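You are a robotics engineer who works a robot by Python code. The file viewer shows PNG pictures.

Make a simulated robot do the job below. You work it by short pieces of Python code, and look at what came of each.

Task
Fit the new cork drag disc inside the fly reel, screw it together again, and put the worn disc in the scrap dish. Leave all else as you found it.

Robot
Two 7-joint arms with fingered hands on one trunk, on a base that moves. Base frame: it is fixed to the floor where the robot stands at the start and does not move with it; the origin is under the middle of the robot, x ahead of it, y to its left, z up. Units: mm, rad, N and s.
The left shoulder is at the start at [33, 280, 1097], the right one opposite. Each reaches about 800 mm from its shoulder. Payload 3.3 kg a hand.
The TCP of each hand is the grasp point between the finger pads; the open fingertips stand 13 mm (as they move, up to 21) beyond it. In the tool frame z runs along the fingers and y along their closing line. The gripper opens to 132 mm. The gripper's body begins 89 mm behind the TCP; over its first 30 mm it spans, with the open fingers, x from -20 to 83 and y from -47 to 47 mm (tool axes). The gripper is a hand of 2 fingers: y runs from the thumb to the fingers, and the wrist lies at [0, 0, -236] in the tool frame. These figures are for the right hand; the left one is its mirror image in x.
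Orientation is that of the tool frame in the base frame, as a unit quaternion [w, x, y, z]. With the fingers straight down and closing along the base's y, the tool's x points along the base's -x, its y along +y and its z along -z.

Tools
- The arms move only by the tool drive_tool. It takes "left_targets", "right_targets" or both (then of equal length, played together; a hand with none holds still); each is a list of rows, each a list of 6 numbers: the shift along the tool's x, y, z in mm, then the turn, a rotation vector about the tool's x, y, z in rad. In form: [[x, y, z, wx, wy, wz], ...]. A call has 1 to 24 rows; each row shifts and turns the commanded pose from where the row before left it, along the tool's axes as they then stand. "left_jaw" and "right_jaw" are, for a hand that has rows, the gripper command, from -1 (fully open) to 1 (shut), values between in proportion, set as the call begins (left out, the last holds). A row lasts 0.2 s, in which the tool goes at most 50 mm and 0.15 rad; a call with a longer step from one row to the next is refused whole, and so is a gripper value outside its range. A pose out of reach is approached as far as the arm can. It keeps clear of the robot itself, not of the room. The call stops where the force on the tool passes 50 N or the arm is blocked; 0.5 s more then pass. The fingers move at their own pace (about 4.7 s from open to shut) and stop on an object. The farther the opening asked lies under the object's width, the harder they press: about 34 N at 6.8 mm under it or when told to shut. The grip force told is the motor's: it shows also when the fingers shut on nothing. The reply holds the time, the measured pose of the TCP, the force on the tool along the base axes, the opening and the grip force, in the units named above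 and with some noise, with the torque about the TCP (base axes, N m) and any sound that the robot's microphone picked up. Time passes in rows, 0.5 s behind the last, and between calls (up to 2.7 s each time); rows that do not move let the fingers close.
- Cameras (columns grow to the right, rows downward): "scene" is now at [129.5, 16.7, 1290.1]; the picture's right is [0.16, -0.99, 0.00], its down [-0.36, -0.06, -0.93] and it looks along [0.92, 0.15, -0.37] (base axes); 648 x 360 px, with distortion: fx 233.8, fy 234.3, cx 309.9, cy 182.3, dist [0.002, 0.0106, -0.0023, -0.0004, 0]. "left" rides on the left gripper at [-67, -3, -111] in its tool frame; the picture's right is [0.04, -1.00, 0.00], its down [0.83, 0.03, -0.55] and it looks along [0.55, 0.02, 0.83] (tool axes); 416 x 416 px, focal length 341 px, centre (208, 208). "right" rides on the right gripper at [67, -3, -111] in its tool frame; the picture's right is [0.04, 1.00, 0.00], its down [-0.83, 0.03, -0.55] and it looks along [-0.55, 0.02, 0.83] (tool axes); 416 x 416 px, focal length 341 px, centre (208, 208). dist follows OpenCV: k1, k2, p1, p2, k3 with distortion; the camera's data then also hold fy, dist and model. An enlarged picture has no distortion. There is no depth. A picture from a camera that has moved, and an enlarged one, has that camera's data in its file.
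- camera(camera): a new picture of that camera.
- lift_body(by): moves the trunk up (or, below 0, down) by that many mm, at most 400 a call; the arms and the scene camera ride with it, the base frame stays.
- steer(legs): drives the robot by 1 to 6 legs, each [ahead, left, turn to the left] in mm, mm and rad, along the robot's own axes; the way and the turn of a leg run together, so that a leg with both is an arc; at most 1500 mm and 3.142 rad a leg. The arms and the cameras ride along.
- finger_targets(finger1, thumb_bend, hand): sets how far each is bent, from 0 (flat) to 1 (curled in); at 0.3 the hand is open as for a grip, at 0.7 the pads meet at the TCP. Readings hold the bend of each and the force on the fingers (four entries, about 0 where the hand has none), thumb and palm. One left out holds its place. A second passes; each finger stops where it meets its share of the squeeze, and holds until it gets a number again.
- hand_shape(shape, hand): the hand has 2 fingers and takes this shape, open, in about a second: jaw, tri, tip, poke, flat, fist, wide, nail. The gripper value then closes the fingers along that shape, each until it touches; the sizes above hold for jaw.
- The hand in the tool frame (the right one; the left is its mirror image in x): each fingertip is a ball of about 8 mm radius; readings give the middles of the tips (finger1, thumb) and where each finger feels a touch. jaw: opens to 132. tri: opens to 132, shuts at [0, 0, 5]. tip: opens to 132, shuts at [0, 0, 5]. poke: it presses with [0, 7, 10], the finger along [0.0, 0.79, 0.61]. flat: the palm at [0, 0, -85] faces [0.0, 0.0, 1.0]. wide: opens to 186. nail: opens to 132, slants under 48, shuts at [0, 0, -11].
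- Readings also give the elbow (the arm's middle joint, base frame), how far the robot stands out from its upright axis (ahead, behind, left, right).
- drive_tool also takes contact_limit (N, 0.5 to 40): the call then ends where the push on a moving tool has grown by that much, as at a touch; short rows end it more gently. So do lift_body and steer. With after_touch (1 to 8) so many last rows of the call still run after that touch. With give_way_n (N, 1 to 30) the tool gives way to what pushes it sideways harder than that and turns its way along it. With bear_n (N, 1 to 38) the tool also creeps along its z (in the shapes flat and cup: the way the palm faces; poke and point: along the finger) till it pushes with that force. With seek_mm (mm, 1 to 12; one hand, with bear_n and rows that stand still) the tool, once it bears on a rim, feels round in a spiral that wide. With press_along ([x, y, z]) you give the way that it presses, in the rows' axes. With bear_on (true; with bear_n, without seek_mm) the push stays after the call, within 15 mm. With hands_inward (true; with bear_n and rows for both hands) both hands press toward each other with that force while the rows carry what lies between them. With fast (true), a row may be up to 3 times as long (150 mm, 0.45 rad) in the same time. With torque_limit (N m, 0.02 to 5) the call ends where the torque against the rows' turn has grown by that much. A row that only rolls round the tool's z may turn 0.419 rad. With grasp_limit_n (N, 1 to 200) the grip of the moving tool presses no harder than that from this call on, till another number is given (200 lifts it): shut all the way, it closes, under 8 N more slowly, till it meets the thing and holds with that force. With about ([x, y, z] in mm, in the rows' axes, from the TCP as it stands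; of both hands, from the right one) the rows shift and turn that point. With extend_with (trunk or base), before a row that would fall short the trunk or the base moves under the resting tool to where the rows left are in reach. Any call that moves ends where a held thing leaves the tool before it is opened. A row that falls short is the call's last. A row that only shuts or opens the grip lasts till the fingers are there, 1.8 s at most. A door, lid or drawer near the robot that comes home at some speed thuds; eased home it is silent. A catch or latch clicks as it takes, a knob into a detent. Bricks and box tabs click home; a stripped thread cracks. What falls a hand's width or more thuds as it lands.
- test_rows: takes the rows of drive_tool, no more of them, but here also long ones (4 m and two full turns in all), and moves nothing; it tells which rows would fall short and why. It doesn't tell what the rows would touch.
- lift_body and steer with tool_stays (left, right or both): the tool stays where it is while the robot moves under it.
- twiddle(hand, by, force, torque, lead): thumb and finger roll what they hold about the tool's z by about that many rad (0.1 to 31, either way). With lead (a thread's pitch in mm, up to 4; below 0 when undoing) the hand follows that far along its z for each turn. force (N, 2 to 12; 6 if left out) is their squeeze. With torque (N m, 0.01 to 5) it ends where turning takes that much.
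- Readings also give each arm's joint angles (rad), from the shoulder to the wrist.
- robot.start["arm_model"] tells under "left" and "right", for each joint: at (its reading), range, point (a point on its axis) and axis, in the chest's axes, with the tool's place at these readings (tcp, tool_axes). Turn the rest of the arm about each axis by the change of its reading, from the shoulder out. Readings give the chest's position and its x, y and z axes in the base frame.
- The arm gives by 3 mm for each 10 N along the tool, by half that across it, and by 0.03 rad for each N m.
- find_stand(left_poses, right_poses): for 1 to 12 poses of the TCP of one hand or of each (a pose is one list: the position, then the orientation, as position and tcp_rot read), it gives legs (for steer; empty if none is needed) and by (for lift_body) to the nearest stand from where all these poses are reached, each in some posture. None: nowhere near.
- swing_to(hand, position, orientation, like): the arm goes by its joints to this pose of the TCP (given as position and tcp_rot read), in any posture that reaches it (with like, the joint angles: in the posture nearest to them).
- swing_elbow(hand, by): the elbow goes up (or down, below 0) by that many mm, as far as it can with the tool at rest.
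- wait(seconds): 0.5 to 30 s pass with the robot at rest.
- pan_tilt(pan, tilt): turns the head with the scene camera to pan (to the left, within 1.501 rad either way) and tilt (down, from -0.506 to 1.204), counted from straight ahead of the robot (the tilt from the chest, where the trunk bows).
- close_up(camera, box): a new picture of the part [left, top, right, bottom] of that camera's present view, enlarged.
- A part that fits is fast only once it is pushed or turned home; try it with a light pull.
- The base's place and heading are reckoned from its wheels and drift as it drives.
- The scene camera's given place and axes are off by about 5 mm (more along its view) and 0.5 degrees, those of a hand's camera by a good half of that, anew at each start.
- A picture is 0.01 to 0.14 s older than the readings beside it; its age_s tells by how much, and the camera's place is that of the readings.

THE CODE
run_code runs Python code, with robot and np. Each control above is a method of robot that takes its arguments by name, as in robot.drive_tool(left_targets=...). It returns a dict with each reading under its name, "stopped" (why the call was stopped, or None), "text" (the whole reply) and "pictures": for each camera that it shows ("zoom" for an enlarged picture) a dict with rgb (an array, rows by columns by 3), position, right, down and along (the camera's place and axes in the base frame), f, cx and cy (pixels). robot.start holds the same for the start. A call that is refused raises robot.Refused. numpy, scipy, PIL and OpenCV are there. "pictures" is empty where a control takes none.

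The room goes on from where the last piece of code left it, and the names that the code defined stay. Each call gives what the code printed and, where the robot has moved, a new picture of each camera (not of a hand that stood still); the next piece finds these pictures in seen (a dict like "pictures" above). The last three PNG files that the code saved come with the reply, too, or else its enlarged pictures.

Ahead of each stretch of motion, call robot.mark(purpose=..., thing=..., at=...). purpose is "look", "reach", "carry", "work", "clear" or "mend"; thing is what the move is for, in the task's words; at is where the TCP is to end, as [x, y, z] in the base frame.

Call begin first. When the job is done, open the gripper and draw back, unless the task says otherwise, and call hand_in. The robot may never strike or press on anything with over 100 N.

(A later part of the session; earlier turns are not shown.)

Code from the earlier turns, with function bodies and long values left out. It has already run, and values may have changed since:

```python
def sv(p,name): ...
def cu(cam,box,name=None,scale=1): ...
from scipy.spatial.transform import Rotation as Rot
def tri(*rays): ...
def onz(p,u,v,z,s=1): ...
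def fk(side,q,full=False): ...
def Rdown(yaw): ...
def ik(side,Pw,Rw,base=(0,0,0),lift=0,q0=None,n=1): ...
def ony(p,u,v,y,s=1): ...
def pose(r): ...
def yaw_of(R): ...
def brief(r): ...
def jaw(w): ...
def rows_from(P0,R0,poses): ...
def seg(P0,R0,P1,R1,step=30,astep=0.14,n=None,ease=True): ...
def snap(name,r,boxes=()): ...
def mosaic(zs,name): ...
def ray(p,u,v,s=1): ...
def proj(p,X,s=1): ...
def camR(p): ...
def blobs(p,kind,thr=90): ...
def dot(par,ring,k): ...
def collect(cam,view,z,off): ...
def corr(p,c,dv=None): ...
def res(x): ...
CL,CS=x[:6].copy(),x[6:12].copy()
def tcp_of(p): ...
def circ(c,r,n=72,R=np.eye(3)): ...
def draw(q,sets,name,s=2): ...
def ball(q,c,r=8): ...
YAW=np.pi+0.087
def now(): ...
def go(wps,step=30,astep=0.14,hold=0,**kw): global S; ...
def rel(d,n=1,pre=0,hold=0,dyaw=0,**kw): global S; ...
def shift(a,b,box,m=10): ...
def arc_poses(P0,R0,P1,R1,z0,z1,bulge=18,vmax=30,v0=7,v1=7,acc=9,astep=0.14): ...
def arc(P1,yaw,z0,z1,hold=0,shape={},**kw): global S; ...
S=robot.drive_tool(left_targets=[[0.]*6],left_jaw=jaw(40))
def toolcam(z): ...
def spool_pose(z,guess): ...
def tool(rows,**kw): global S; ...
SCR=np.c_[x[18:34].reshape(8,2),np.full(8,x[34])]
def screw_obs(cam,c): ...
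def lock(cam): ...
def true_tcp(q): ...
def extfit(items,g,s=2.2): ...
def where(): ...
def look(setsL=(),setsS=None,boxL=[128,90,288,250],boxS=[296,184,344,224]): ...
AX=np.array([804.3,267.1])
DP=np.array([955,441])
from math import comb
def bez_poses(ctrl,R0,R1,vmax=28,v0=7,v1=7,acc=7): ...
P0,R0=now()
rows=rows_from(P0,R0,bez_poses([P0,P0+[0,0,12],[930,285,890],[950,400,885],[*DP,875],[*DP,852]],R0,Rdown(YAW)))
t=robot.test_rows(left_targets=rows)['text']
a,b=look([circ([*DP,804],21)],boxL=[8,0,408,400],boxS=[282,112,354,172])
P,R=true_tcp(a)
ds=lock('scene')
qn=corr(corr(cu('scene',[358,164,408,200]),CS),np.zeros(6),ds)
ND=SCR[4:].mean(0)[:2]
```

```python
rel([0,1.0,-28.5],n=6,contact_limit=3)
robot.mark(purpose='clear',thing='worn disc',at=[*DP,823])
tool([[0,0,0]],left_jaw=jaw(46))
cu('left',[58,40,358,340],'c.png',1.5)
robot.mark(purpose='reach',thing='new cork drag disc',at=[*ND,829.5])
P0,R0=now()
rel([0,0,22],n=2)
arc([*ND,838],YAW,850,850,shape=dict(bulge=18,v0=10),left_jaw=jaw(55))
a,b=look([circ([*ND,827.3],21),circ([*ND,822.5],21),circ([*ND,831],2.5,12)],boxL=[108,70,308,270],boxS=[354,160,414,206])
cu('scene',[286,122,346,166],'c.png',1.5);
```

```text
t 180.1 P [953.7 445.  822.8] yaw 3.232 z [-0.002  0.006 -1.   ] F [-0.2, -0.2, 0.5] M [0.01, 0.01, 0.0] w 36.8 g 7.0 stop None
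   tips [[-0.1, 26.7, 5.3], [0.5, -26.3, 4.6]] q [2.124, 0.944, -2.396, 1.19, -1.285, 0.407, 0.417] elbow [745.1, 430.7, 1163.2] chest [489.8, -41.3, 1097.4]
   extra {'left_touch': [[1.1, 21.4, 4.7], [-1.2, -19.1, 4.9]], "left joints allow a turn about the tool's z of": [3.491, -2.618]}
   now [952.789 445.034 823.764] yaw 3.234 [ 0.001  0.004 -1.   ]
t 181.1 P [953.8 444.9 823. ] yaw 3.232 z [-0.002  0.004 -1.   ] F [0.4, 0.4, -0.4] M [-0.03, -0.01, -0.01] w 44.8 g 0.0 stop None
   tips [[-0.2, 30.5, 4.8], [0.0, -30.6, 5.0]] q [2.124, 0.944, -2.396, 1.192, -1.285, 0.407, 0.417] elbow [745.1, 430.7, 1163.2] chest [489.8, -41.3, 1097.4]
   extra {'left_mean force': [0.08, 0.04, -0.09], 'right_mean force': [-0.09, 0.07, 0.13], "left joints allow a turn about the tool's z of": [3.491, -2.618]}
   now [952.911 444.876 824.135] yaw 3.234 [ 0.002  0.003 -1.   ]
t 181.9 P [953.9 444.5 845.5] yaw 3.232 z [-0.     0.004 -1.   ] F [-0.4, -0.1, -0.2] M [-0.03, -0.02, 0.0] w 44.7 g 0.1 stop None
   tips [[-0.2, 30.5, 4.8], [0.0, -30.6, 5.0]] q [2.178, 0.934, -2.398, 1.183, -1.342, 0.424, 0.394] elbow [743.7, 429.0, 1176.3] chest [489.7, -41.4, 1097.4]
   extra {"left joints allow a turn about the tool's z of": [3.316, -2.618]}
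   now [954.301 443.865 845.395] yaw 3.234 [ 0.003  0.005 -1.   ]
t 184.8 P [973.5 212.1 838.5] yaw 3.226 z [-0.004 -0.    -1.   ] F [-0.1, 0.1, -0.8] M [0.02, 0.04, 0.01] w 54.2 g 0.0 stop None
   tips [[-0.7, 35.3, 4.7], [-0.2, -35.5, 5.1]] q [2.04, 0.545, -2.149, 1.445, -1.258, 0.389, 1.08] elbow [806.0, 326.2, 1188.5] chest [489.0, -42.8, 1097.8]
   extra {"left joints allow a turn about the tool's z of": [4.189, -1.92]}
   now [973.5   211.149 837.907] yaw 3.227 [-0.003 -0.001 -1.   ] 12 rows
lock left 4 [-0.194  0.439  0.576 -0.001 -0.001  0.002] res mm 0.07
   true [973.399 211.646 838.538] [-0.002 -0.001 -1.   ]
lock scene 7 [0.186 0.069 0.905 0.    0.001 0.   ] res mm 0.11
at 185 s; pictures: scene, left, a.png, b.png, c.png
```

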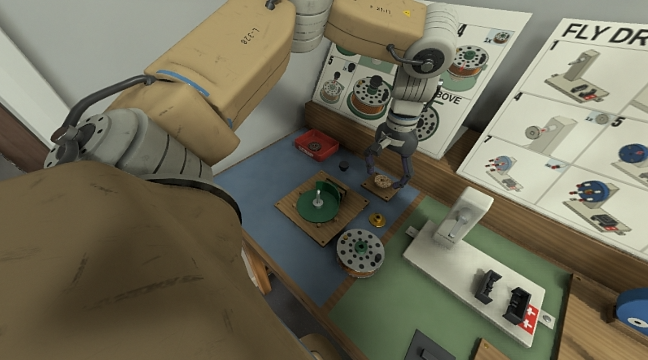

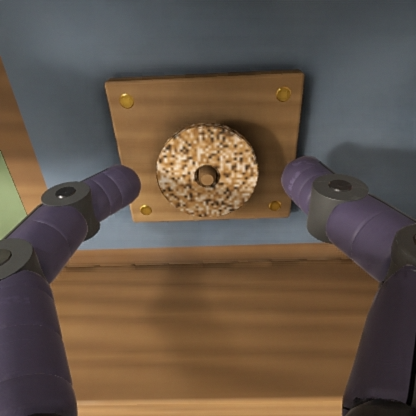

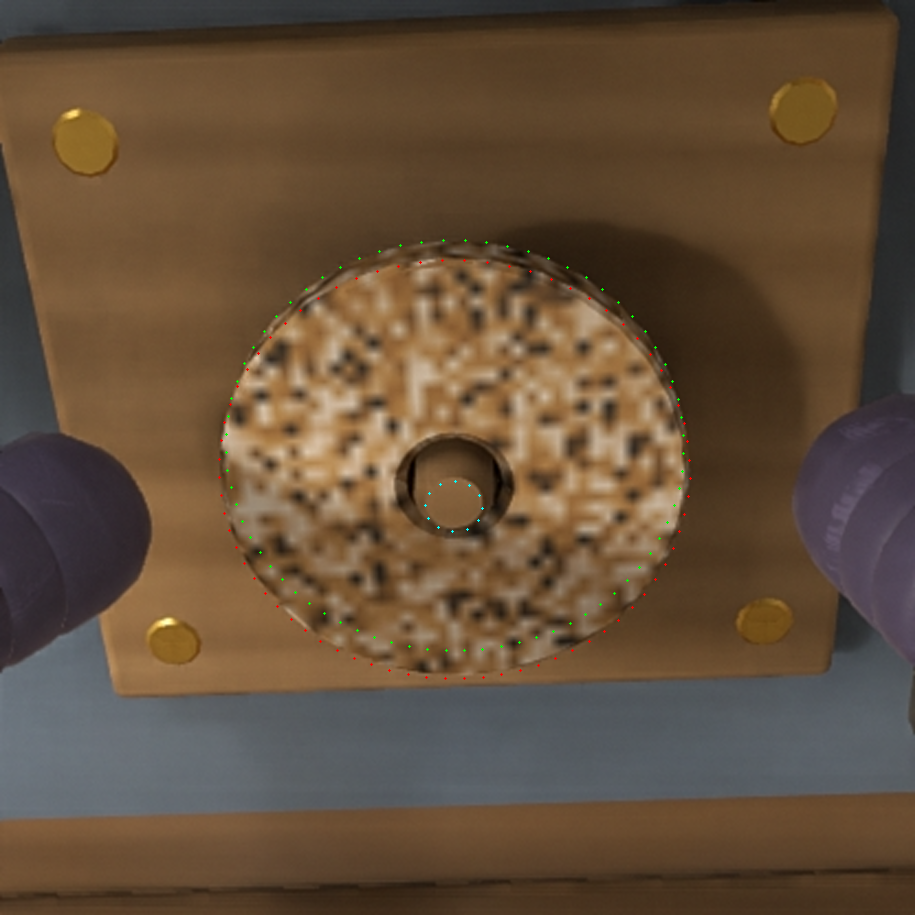

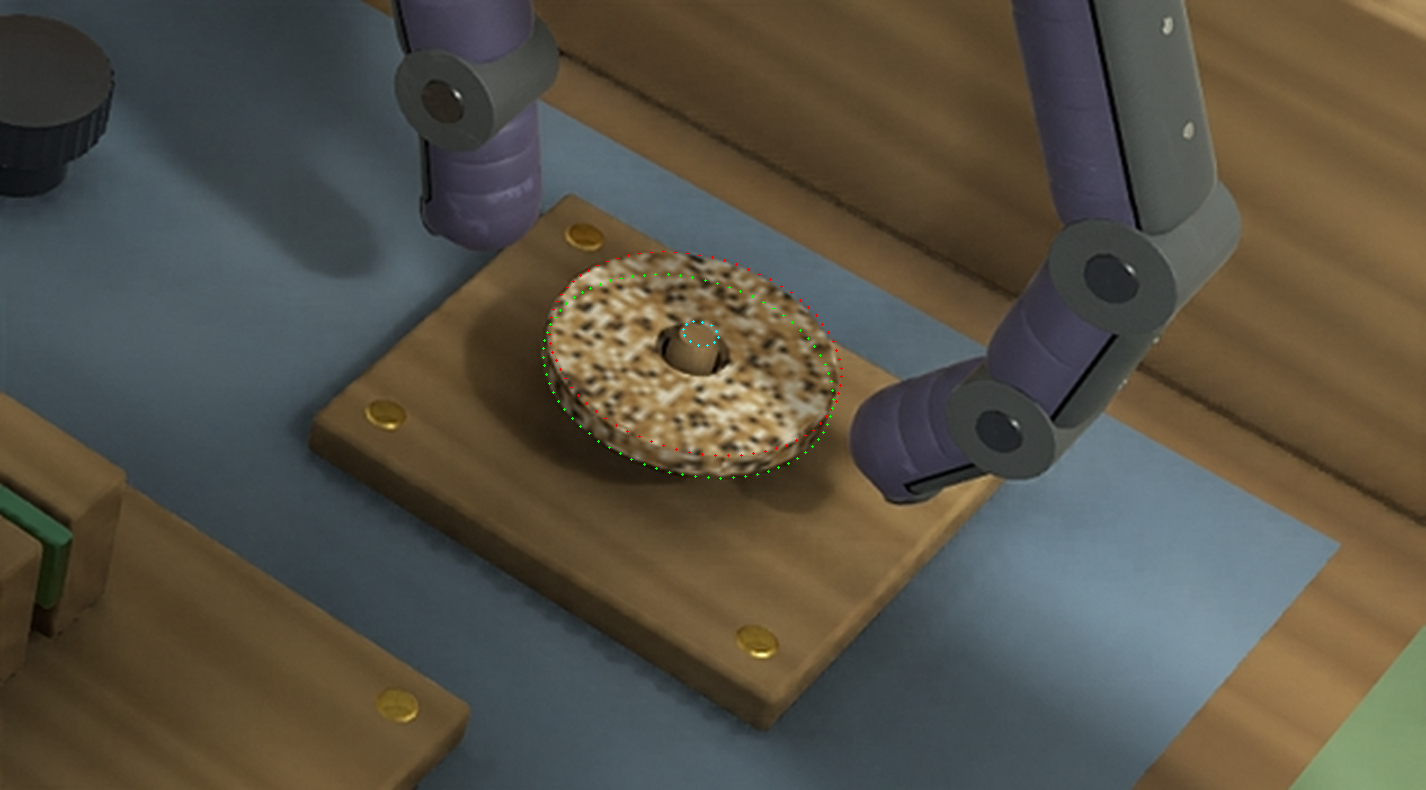

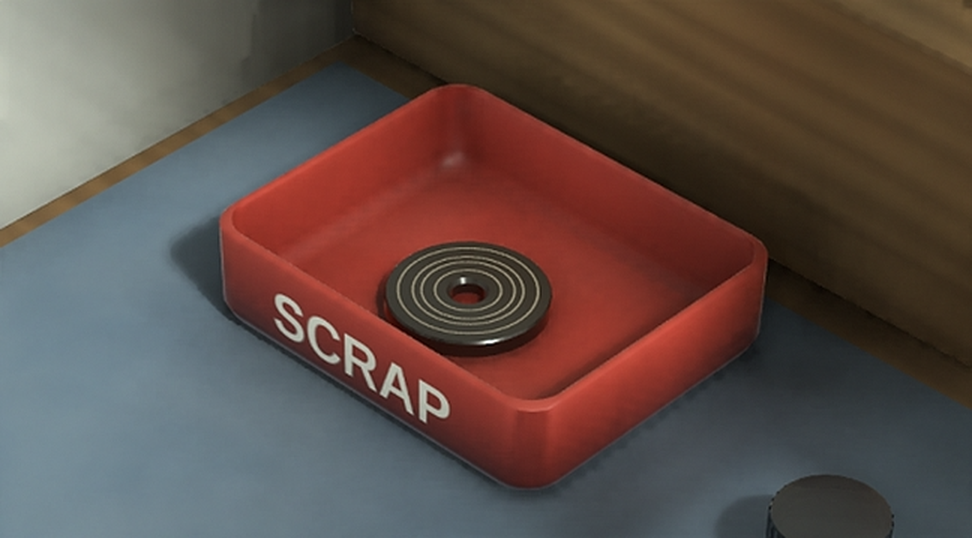

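```python
P=true_tcp(a)[0]; TG=np.array([974.9,211.1,829.4])
rel(TG-P,n=3,left_jaw=jaw(47),contact_limit=3)
P,R,_=where()
if np.all(np.abs(P-TG)<[1.0,1.2,0.9]):
    tool([[0,0,0]]*2,left_jaw=1,grasp_limit_n=7); print(S['left_finger forces'])
a,b=look([circ([*ND,827.3],21)],boxL=[108,70,308,270],boxS=[354,160,414,206])
```

```text
t 185.9 P [976.3 210.1 828.8] yaw 3.226 z [-0.004 -0.002 -1.   ] F [0.1, -0.3, -0.6] M [0.0, 0.03, -0.01] w 48.3 g 0.1 stop None
   tips [[-0.7, 31.4, 4.9], [-0.6, -31.6, 4.6]] q [2.018, 0.539, -2.15, 1.431, -1.244, 0.377, 1.079] elbow [806.0, 328.0, 1181.0] chest [489.1, -42.9, 1097.8]
   extra {"left joints allow a turn about the tool's z of": [4.189, -1.92]}
   now [975.687 210.173 830.278] yaw 3.226 [-0.    -0.001 -1.   ]
lock left 4 [-0.302  0.486 -0.655 -0.     0.     0.002] res mm 0.05
   true [975.348 210.734 829.603] [-0.    -0.002 -1.   ]
t 186.9 P [976.1 210.1 828.7] yaw 3.226 z [-0.004 -0.002 -1.   ] F [0.9, -0.2, -0.1] M [0.01, -0.01, 0.0] w 38.3 g 6.9 stop None
   tips [[-0.2, 27.3, 4.5], [0.0, -26.7, 4.4]] q [2.018, 0.539, -2.15, 1.431, -1.244, 0.377, 1.079] elbow [806.0, 328.0, 1181.0] chest [489.1, -43.0, 1097.8]
   extra {'left_mean force': [0.09, 0.34, 0.11], 'left_touch': [[-0.6, 20.4, 5.1], [-1.1, -21.0, 3.8]], 'right_mean force': [0.05, -0.02, 0.14], "left joints allow a turn about the tool's z of": [4.189, -1.92]}
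   now [975.537 210.171 830.147] yaw 3.226 [-0.001 -0.001 -1.   ]
[5.6, 0.0, 0.1, 0.0, 5.6, 0.0]
lock left 3 [-0.025  0.477 -0.635  0.    -0.     0.002] res mm 0.03
   true [975.546 210.766 829.535] [-0.    -0.001 -1.   ]
lock scene 6 [-0.04  -0.212  0.6    0.001  0.     0.   ] res mm 0.12
at 187 s; pictures: scene, left, a.png, b.png
```

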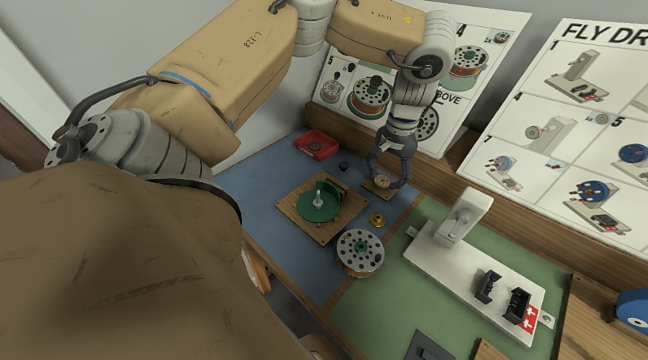

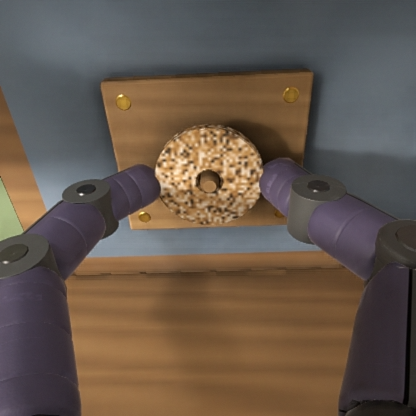

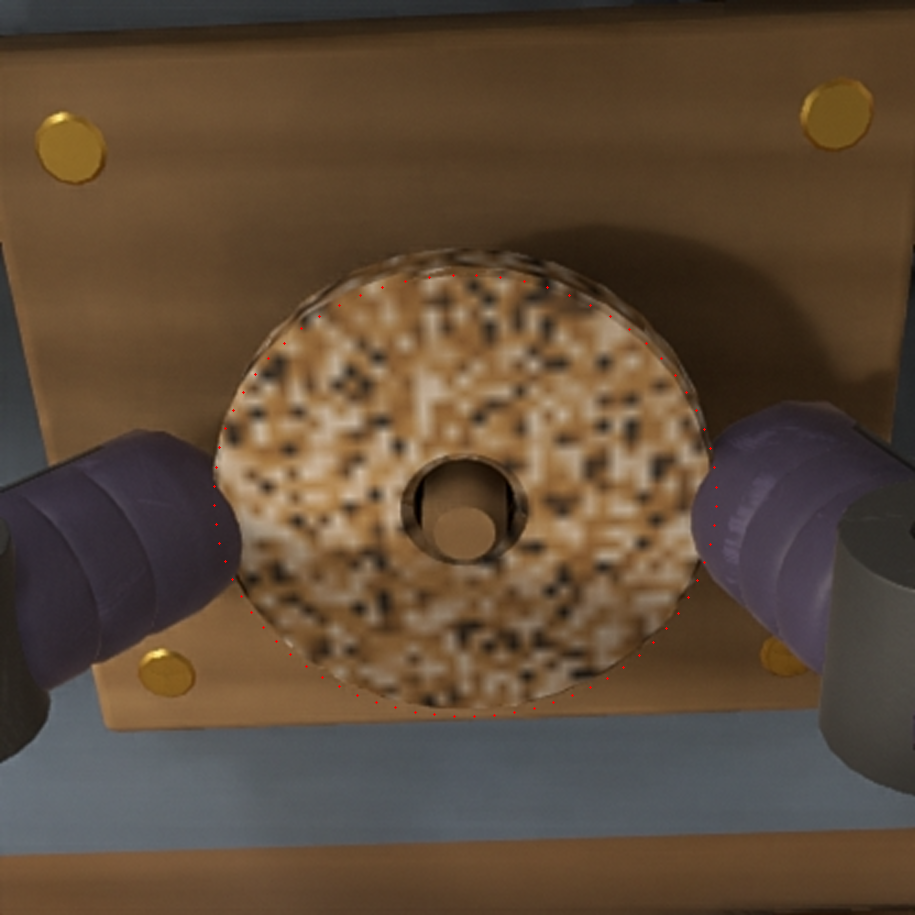

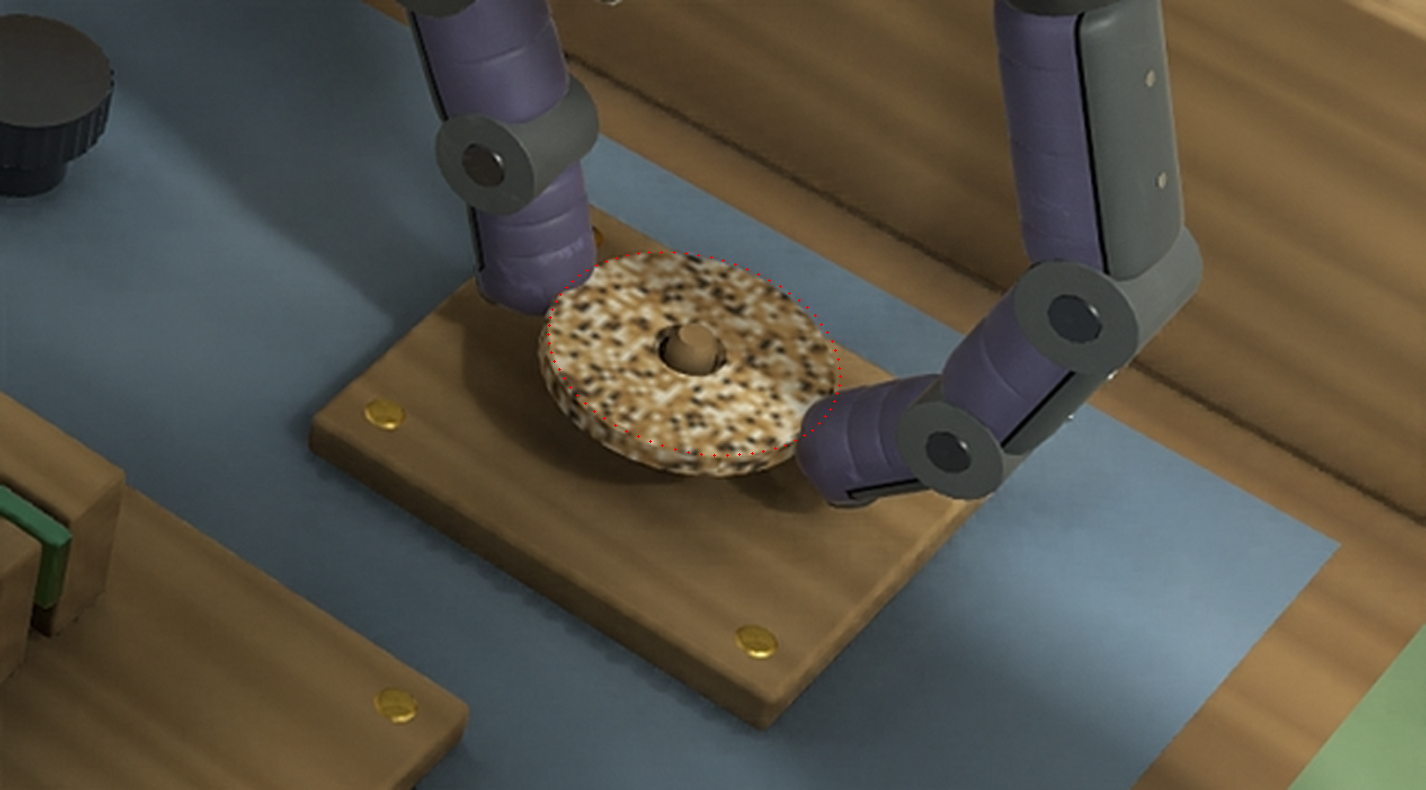

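```python
NEW_PIC=cu('left',[108,70,308,270])
robot.mark(purpose='carry',thing='new cork drag disc',at=[*AX,832])
arc([AX[0]+0.9,AX[1],878],YAW,846,886,shape=dict(bulge=16,vmax=26,v0=5,v1=5,acc=7))
a,b=look([circ([*AX,866],2,12),circ([*AX,815],50.3)],boxL=[108,70,308,270],boxS=[292,170,348,216])
```

```text
t 190.2 P [804.8 268.1 875.6] yaw 3.228 z [-0.004 -0.    -1.   ] F [0.2, 0.2, 0.2] M [0.0, -0.01, -0.03] w 38.3 g 6.3 stop None
   tips [[-0.2, 27.3, 4.5], [0.0, -26.7, 4.4]] q [2.459, 1.011, -2.208, 2.368, -1.346, 0.351, 1.482] elbow [704.3, 446.1, 1212.0] chest [488.5, -42.4, 1098.4]
   extra {'left_touch': [[-0.6, 20.5, 5.0], [-1.7, -20.5, 4.3]], "left joints allow a turn about the tool's z of": [4.363, -1.396]}
   now [805.603 268.736 878.73 ] yaw 3.227 [-0.001 -0.    -1.   ] 15 rows
lock left 6 [-1.412  0.554  0.081 -0.002  0.001  0.001] res mm 0.16
   true [804.054 269.173 878.73 ] [-0.002 -0.002 -1.   ]
lock scene 6 [ 0.162 -0.11   0.822  0.     0.001  0.   ] res mm 0.15
at 190 s; pictures: scene, left, a.png, b.png
```

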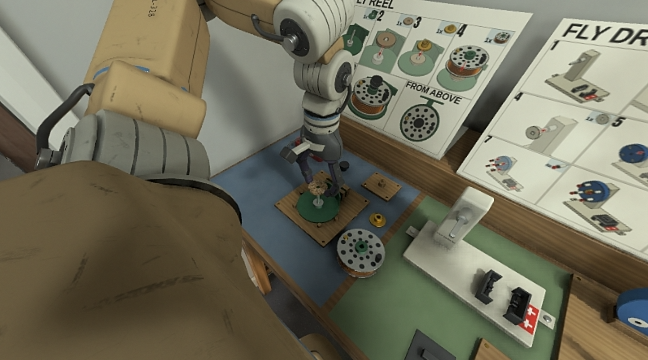

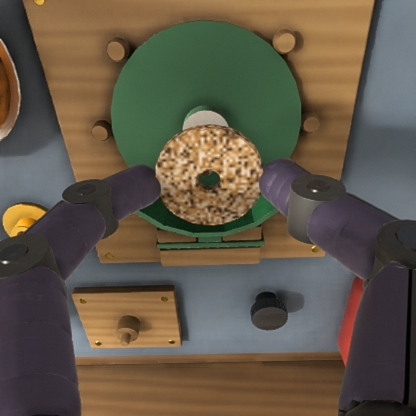

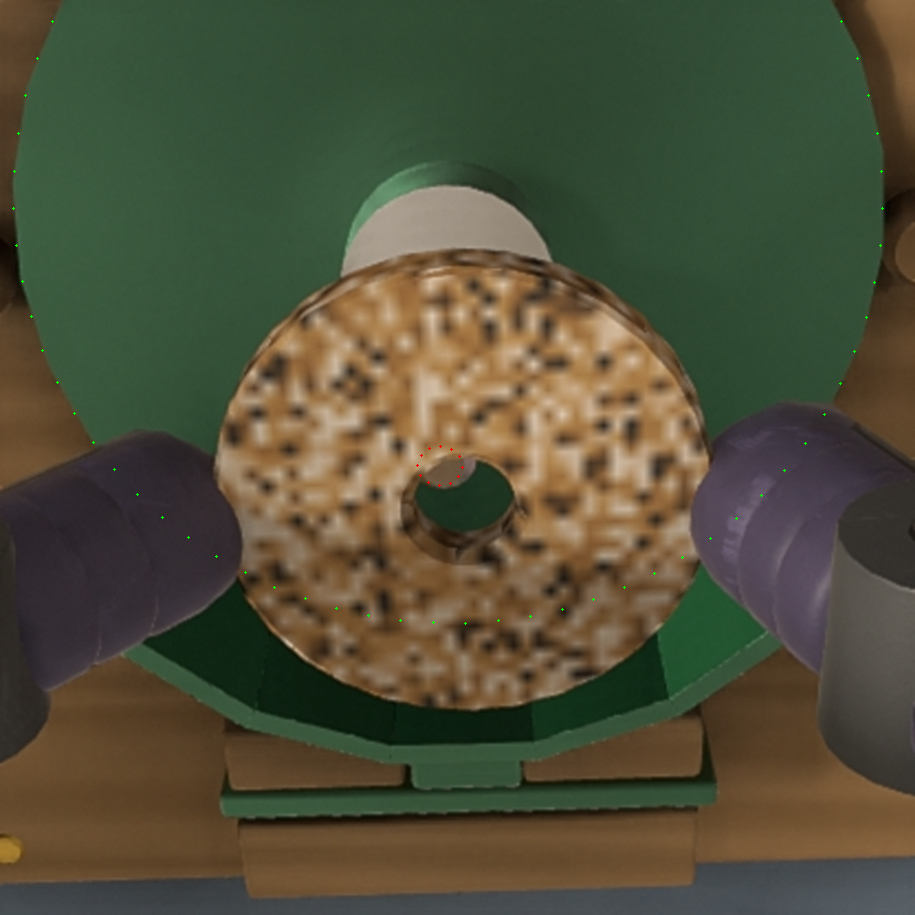

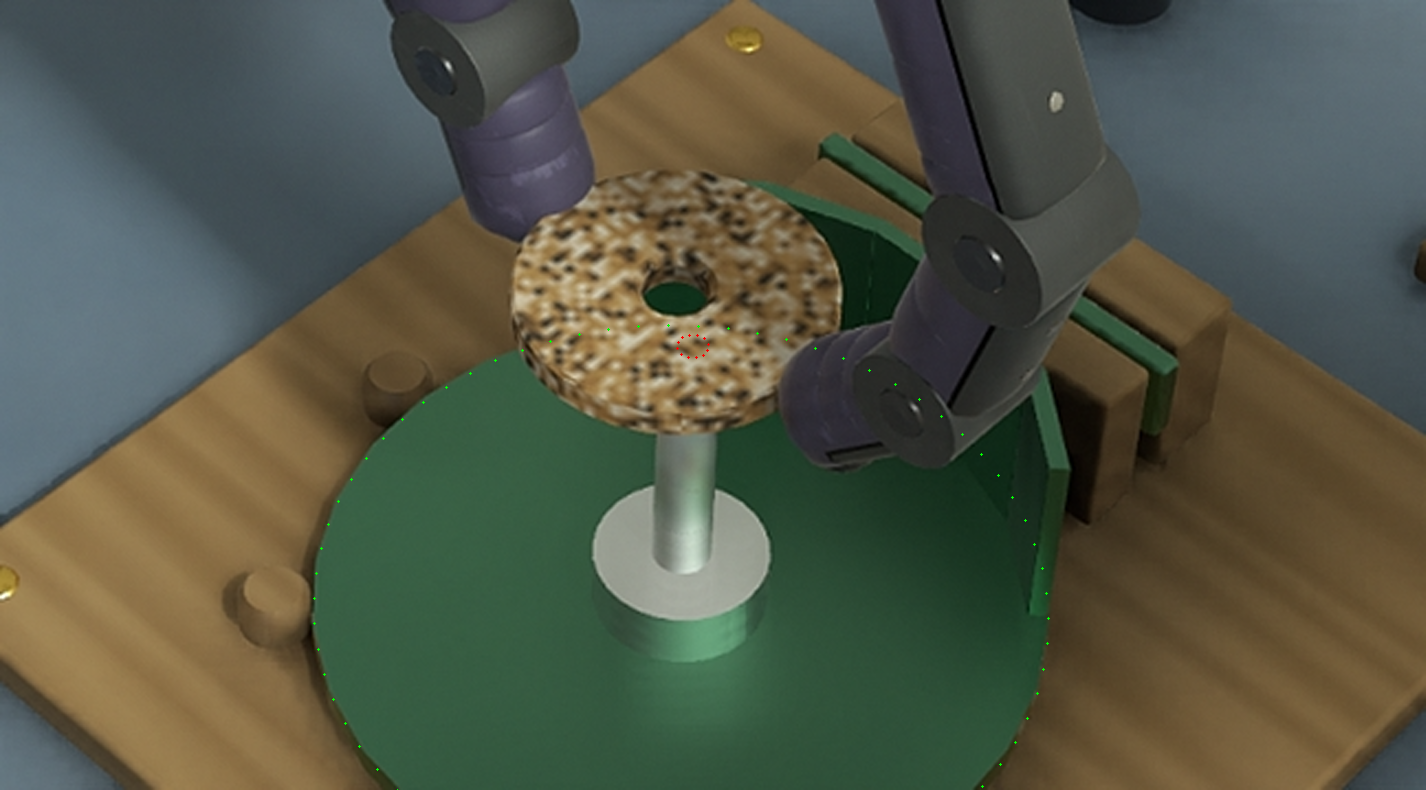

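```python
H,e=tri(ray(a,465,509,2.2),ray(b,678,288,2.2)); print(H,e)
AX=np.array([804.4,267.2])
d=AX-H[:2]; print(d); assert np.linalg.norm(d)<4
def wrows(ds,**kw):
    R=Rdown(yaw_of(now()[1])); return tool([R.T@np.array(d_,float) for d_ in ds],**kw)
wrows([[d[0]*.7,d[1]*.7,-1.5],[d[0]*.3,d[1]*.3,-2],[0,0,-2.5],[0,0,-3],[0,0,-3]],contact_limit=3)
a,b=look([circ([*AX,866],2,12)],boxL=[128,100,288,260],boxS=[292,170,348,216])
```

```text
[803.401 269.372 875.591] [0.0852531927028322, 0.08525319270284398]
[ 0.999 -2.172]
t 191.6 P [805.3 265.5 865.3] yaw 3.226 z [-0.006 -0.    -1.   ] F [-0.1, 0.1, -1.0] M [-0.02, 0.0, 0.0] w 38.3 g 7.0 stop None
   tips [[-0.2, 27.3, 4.5], [0.0, -26.7, 4.4]] q [2.412, 1.0, -2.211, 2.368, -1.319, 0.305, 1.494] elbow [708.1, 443.4, 1209.3] chest [488.4, -42.5, 1098.4]
   extra {'left_touch': [[-1.0, 22.0, 4.1], [-1.4, -21.7, 4.2]], "left joints allow a turn about the tool's z of": [4.363, -1.396]}
   now [806.312 266.382 865.319] yaw 3.226 [-0.003  0.001 -1.   ]
lock left 6 [-1.029 -0.447  0.761 -0.003 -0.    -0.   ] res mm 0.11
   true [805.294 265.592 866.079] [-0.002 -0.002 -1.   ]
lock scene 6 [ 0.166 -0.024  0.795  0.     0.001  0.   ] res mm 0.17
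at 192 s; pictures: scene, left, a.png, b.png
```

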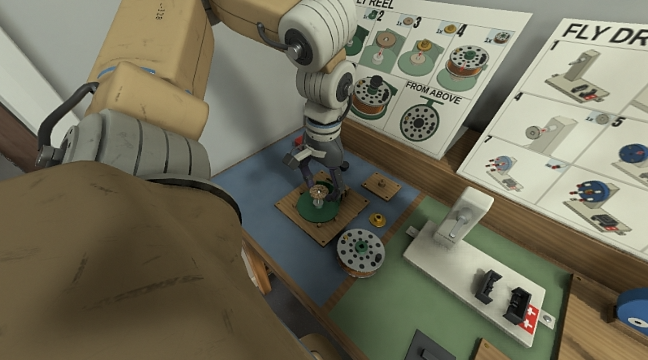

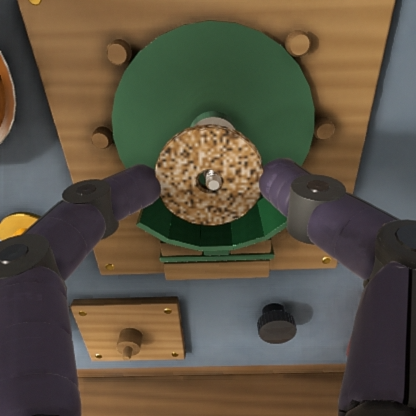

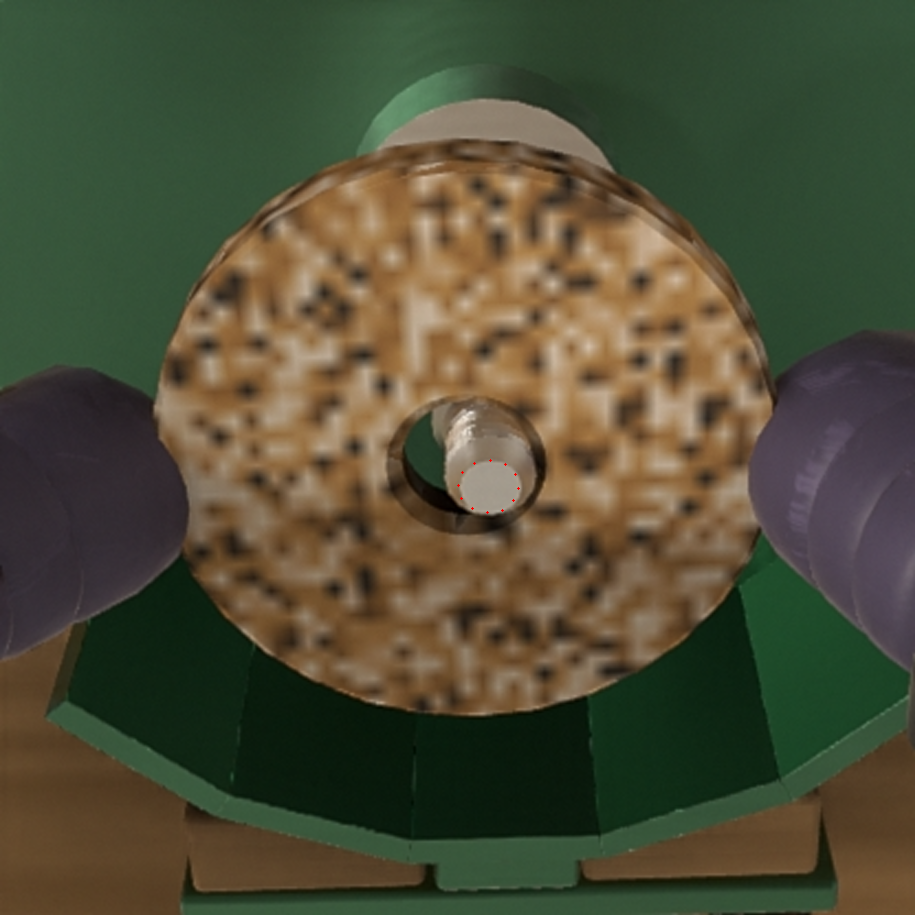

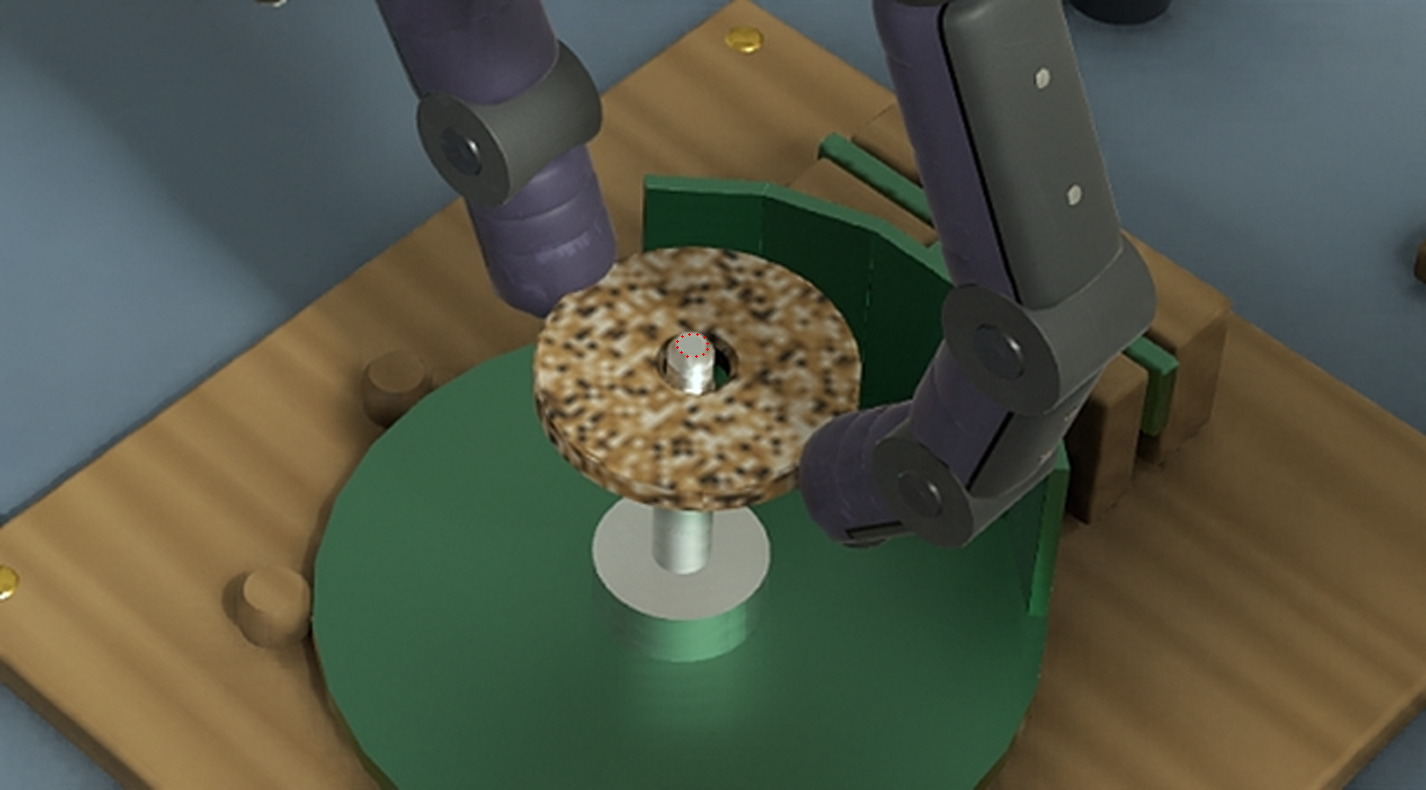

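```python
wrows([[-0.2,1.1,-0.5],[0,0,-2],[0,0,-2.5],[0,0,-3]]+[[0,0,-4.5]]*4+[[0,0,-3],[0,0,-2]]+[[0,0,-1.5]]*5,contact_limit=4)
a,b=look([circ([*AX,866],2,12),circ([*AX,829.5],21)],boxL=[108,70,308,270],boxS=[292,180,348,226])
```

```text
t 195.3 P [806.  267.  830.2] yaw 3.226 z [-0.004 -0.    -1.   ] F [-0.4, 0.1, -0.5] M [0.03, -0.01, 0.01] w 38.7 g 7.4 stop stopped in row 15 (left hand): the force on the tool changed by as much as was asked; the commanded pose now lies on the row's line, as far along as the tool got
   tips [[-0.6, 25.4, 5.3], [0.0, -26.7, 4.4]] q [2.314, 0.997, -2.274, 2.358, -1.248, 0.173, 1.482] elbow [719.3, 440.0, 1195.0] chest [488.2, -42.6, 1098.6]
   extra {'left_touch': [[-1.3, 20.9, 5.4], [-1.0, -20.7, 4.5]], "left joints allow a turn about the tool's z of": [4.363, -1.396], 'stopped in row 15 (left hand)': "the force on the tool changed by as much as was asked; the commanded pose now lies on the row's line, as far along as the tool got"}
   now [806.232 267.747 830.284] yaw 3.226 [-0.001 -0.002 -1.   ]
lock left 5 [-0.47  -0.784  0.473 -0.001  0.001 -0.   ] res mm 0.14
   true [805.683 266.782 830.708] [-0.002 -0.003 -1.   ]
lock scene 6 [ 0.354 -0.24   0.92   0.001  0.001  0.   ] res mm 0.16
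at 195 s; pictures: scene, left, a.png, b.png
```

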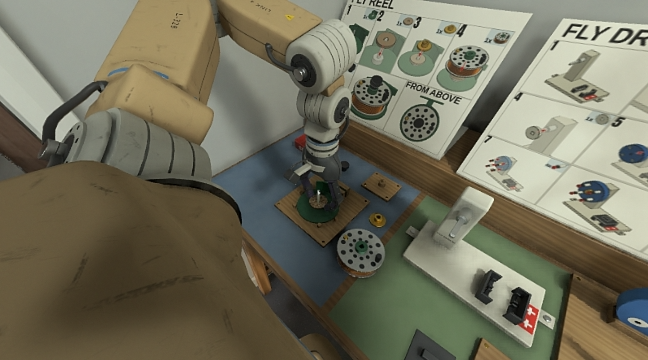

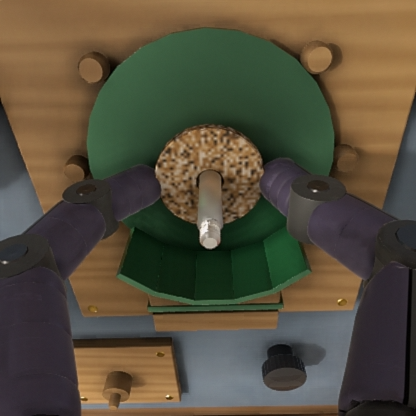

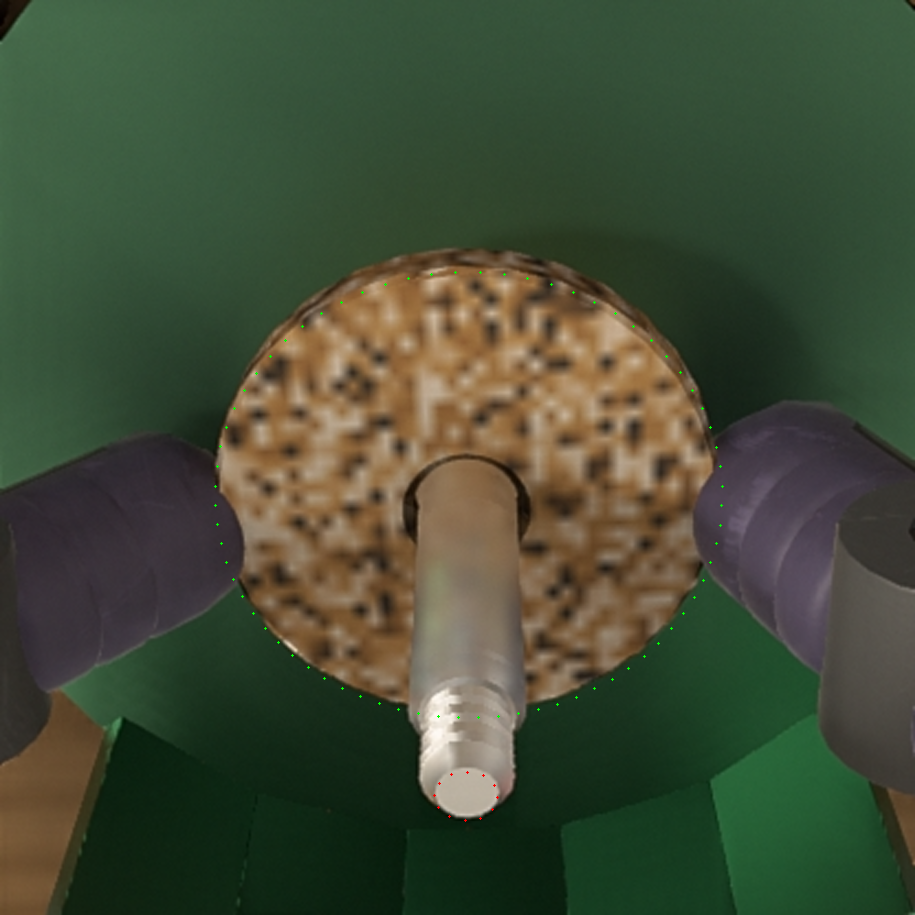

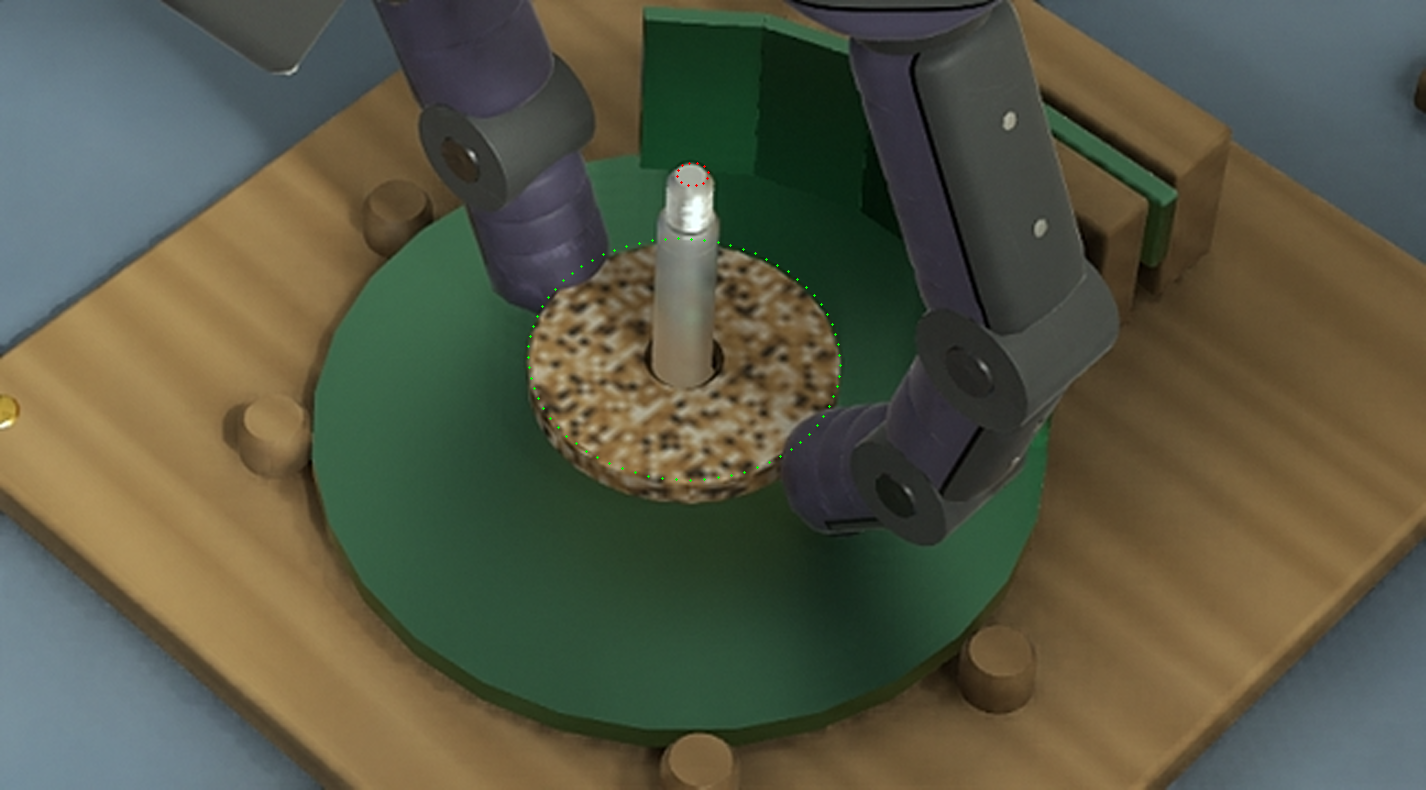

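```python
robot.mark(purpose='clear',thing='new cork drag disc',at=[*AX,862])
tool([[0,0,0]],left_jaw=jaw(50))
tool([[0,0,-8],[0,0,-14]])
BT=np.array([883.5,150.0])
robot.mark(purpose='reach',thing='brass pressure plate of the fly reel',at=[*BT,817.5])
arc([*BT,826],YAW,884,855,shape=dict(bulge=10,v0=12),left_jaw=jaw(32))
a,b=look([circ([*BT,806],19),circ([*BT,816],9)],boxL=[128,90,288,250],boxS=[352,190,412,240])
cu('scene',[292,180,348,226],'c.png',1.5);
```

```text
t 196.4 P [805.3 266.7 828.9] yaw 3.226 z [-0.004 -0.002 -1.   ] F [-0.3, 0.7, 0.3] M [0.04, 0.01, -0.01] w 49.9 g 0.0 stop None
   tips [[-0.5, 32.4, 5.1], [-0.3, -32.5, 5.2]] q [2.313, 0.997, -2.274, 2.361, -1.248, 0.171, 1.485] elbow [719.3, 440.0, 1195.0] chest [488.4, -42.5, 1098.6]
   extra {'left_mean force': [-0.13, 0.13, 0.77], 'right_mean force': [-0.04, -0.02, 0.06], "left joints allow a turn about the tool's z of": [4.363, -1.396]}
   now [805.268 266.243 830.046] yaw 3.226 [-0.002 -0.002 -1.   ]
t 197.2 P [806.3 267.5 850.6] yaw 3.226 z [-0.002 -0.002 -1.   ] F [-0.1, -0.5, 0.1] M [0.0, -0.01, -0.03] w 50.0 g 0.1 stop None
   tips [[-0.5, 32.4, 5.1], [-0.3, -32.5, 5.2]] q [2.377, 1.005, -2.243, 2.368, -1.292, 0.248, 1.487] elbow [712.7, 445.3, 1201.4] chest [488.2, -42.5, 1098.6]
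   extra {"left joints allow a turn about the tool's z of": [4.363, -1.396]}
   now [806.259 267.618 851.438] yaw 3.227 [ 0.002 -0.003 -1.   ]
t 199.9 P [882.5 147.7 825.9] yaw 3.226 z [-0.01   0.004 -1.   ] F [0.4, -0.1, 0.4] M [0.04, 0.01, 0.03] w 31.5 g 0.1 stop None
   tips [[0.7, 23.2, 5.1], [-0.3, -25.1, 4.9]] q [2.105, 0.515, -2.136, 1.937, -1.136, 0.278, 1.583] elbow [799.0, 317.0, 1205.4] chest [490.3, -43.1, 1098.9]
   extra {"left joints allow a turn about the tool's z of": [4.712, -1.396]}
   now [882.218 147.666 825.773] yaw 3.226 [-0.008  0.004 -1.   ] 11 rows
lock left 2 [ 0.135  0.331  0.124  0.    -0.     0.   ] res mm 0.01
   true [882.369 148.073 825.909] [-0.008  0.004 -1.   ]
lock scene 4 [ 0.106 -0.333  0.843  0.001  0.001  0.   ] res mm 0.09
at 200 s; pictures: scene, left, a.png, b.png, c.png
```

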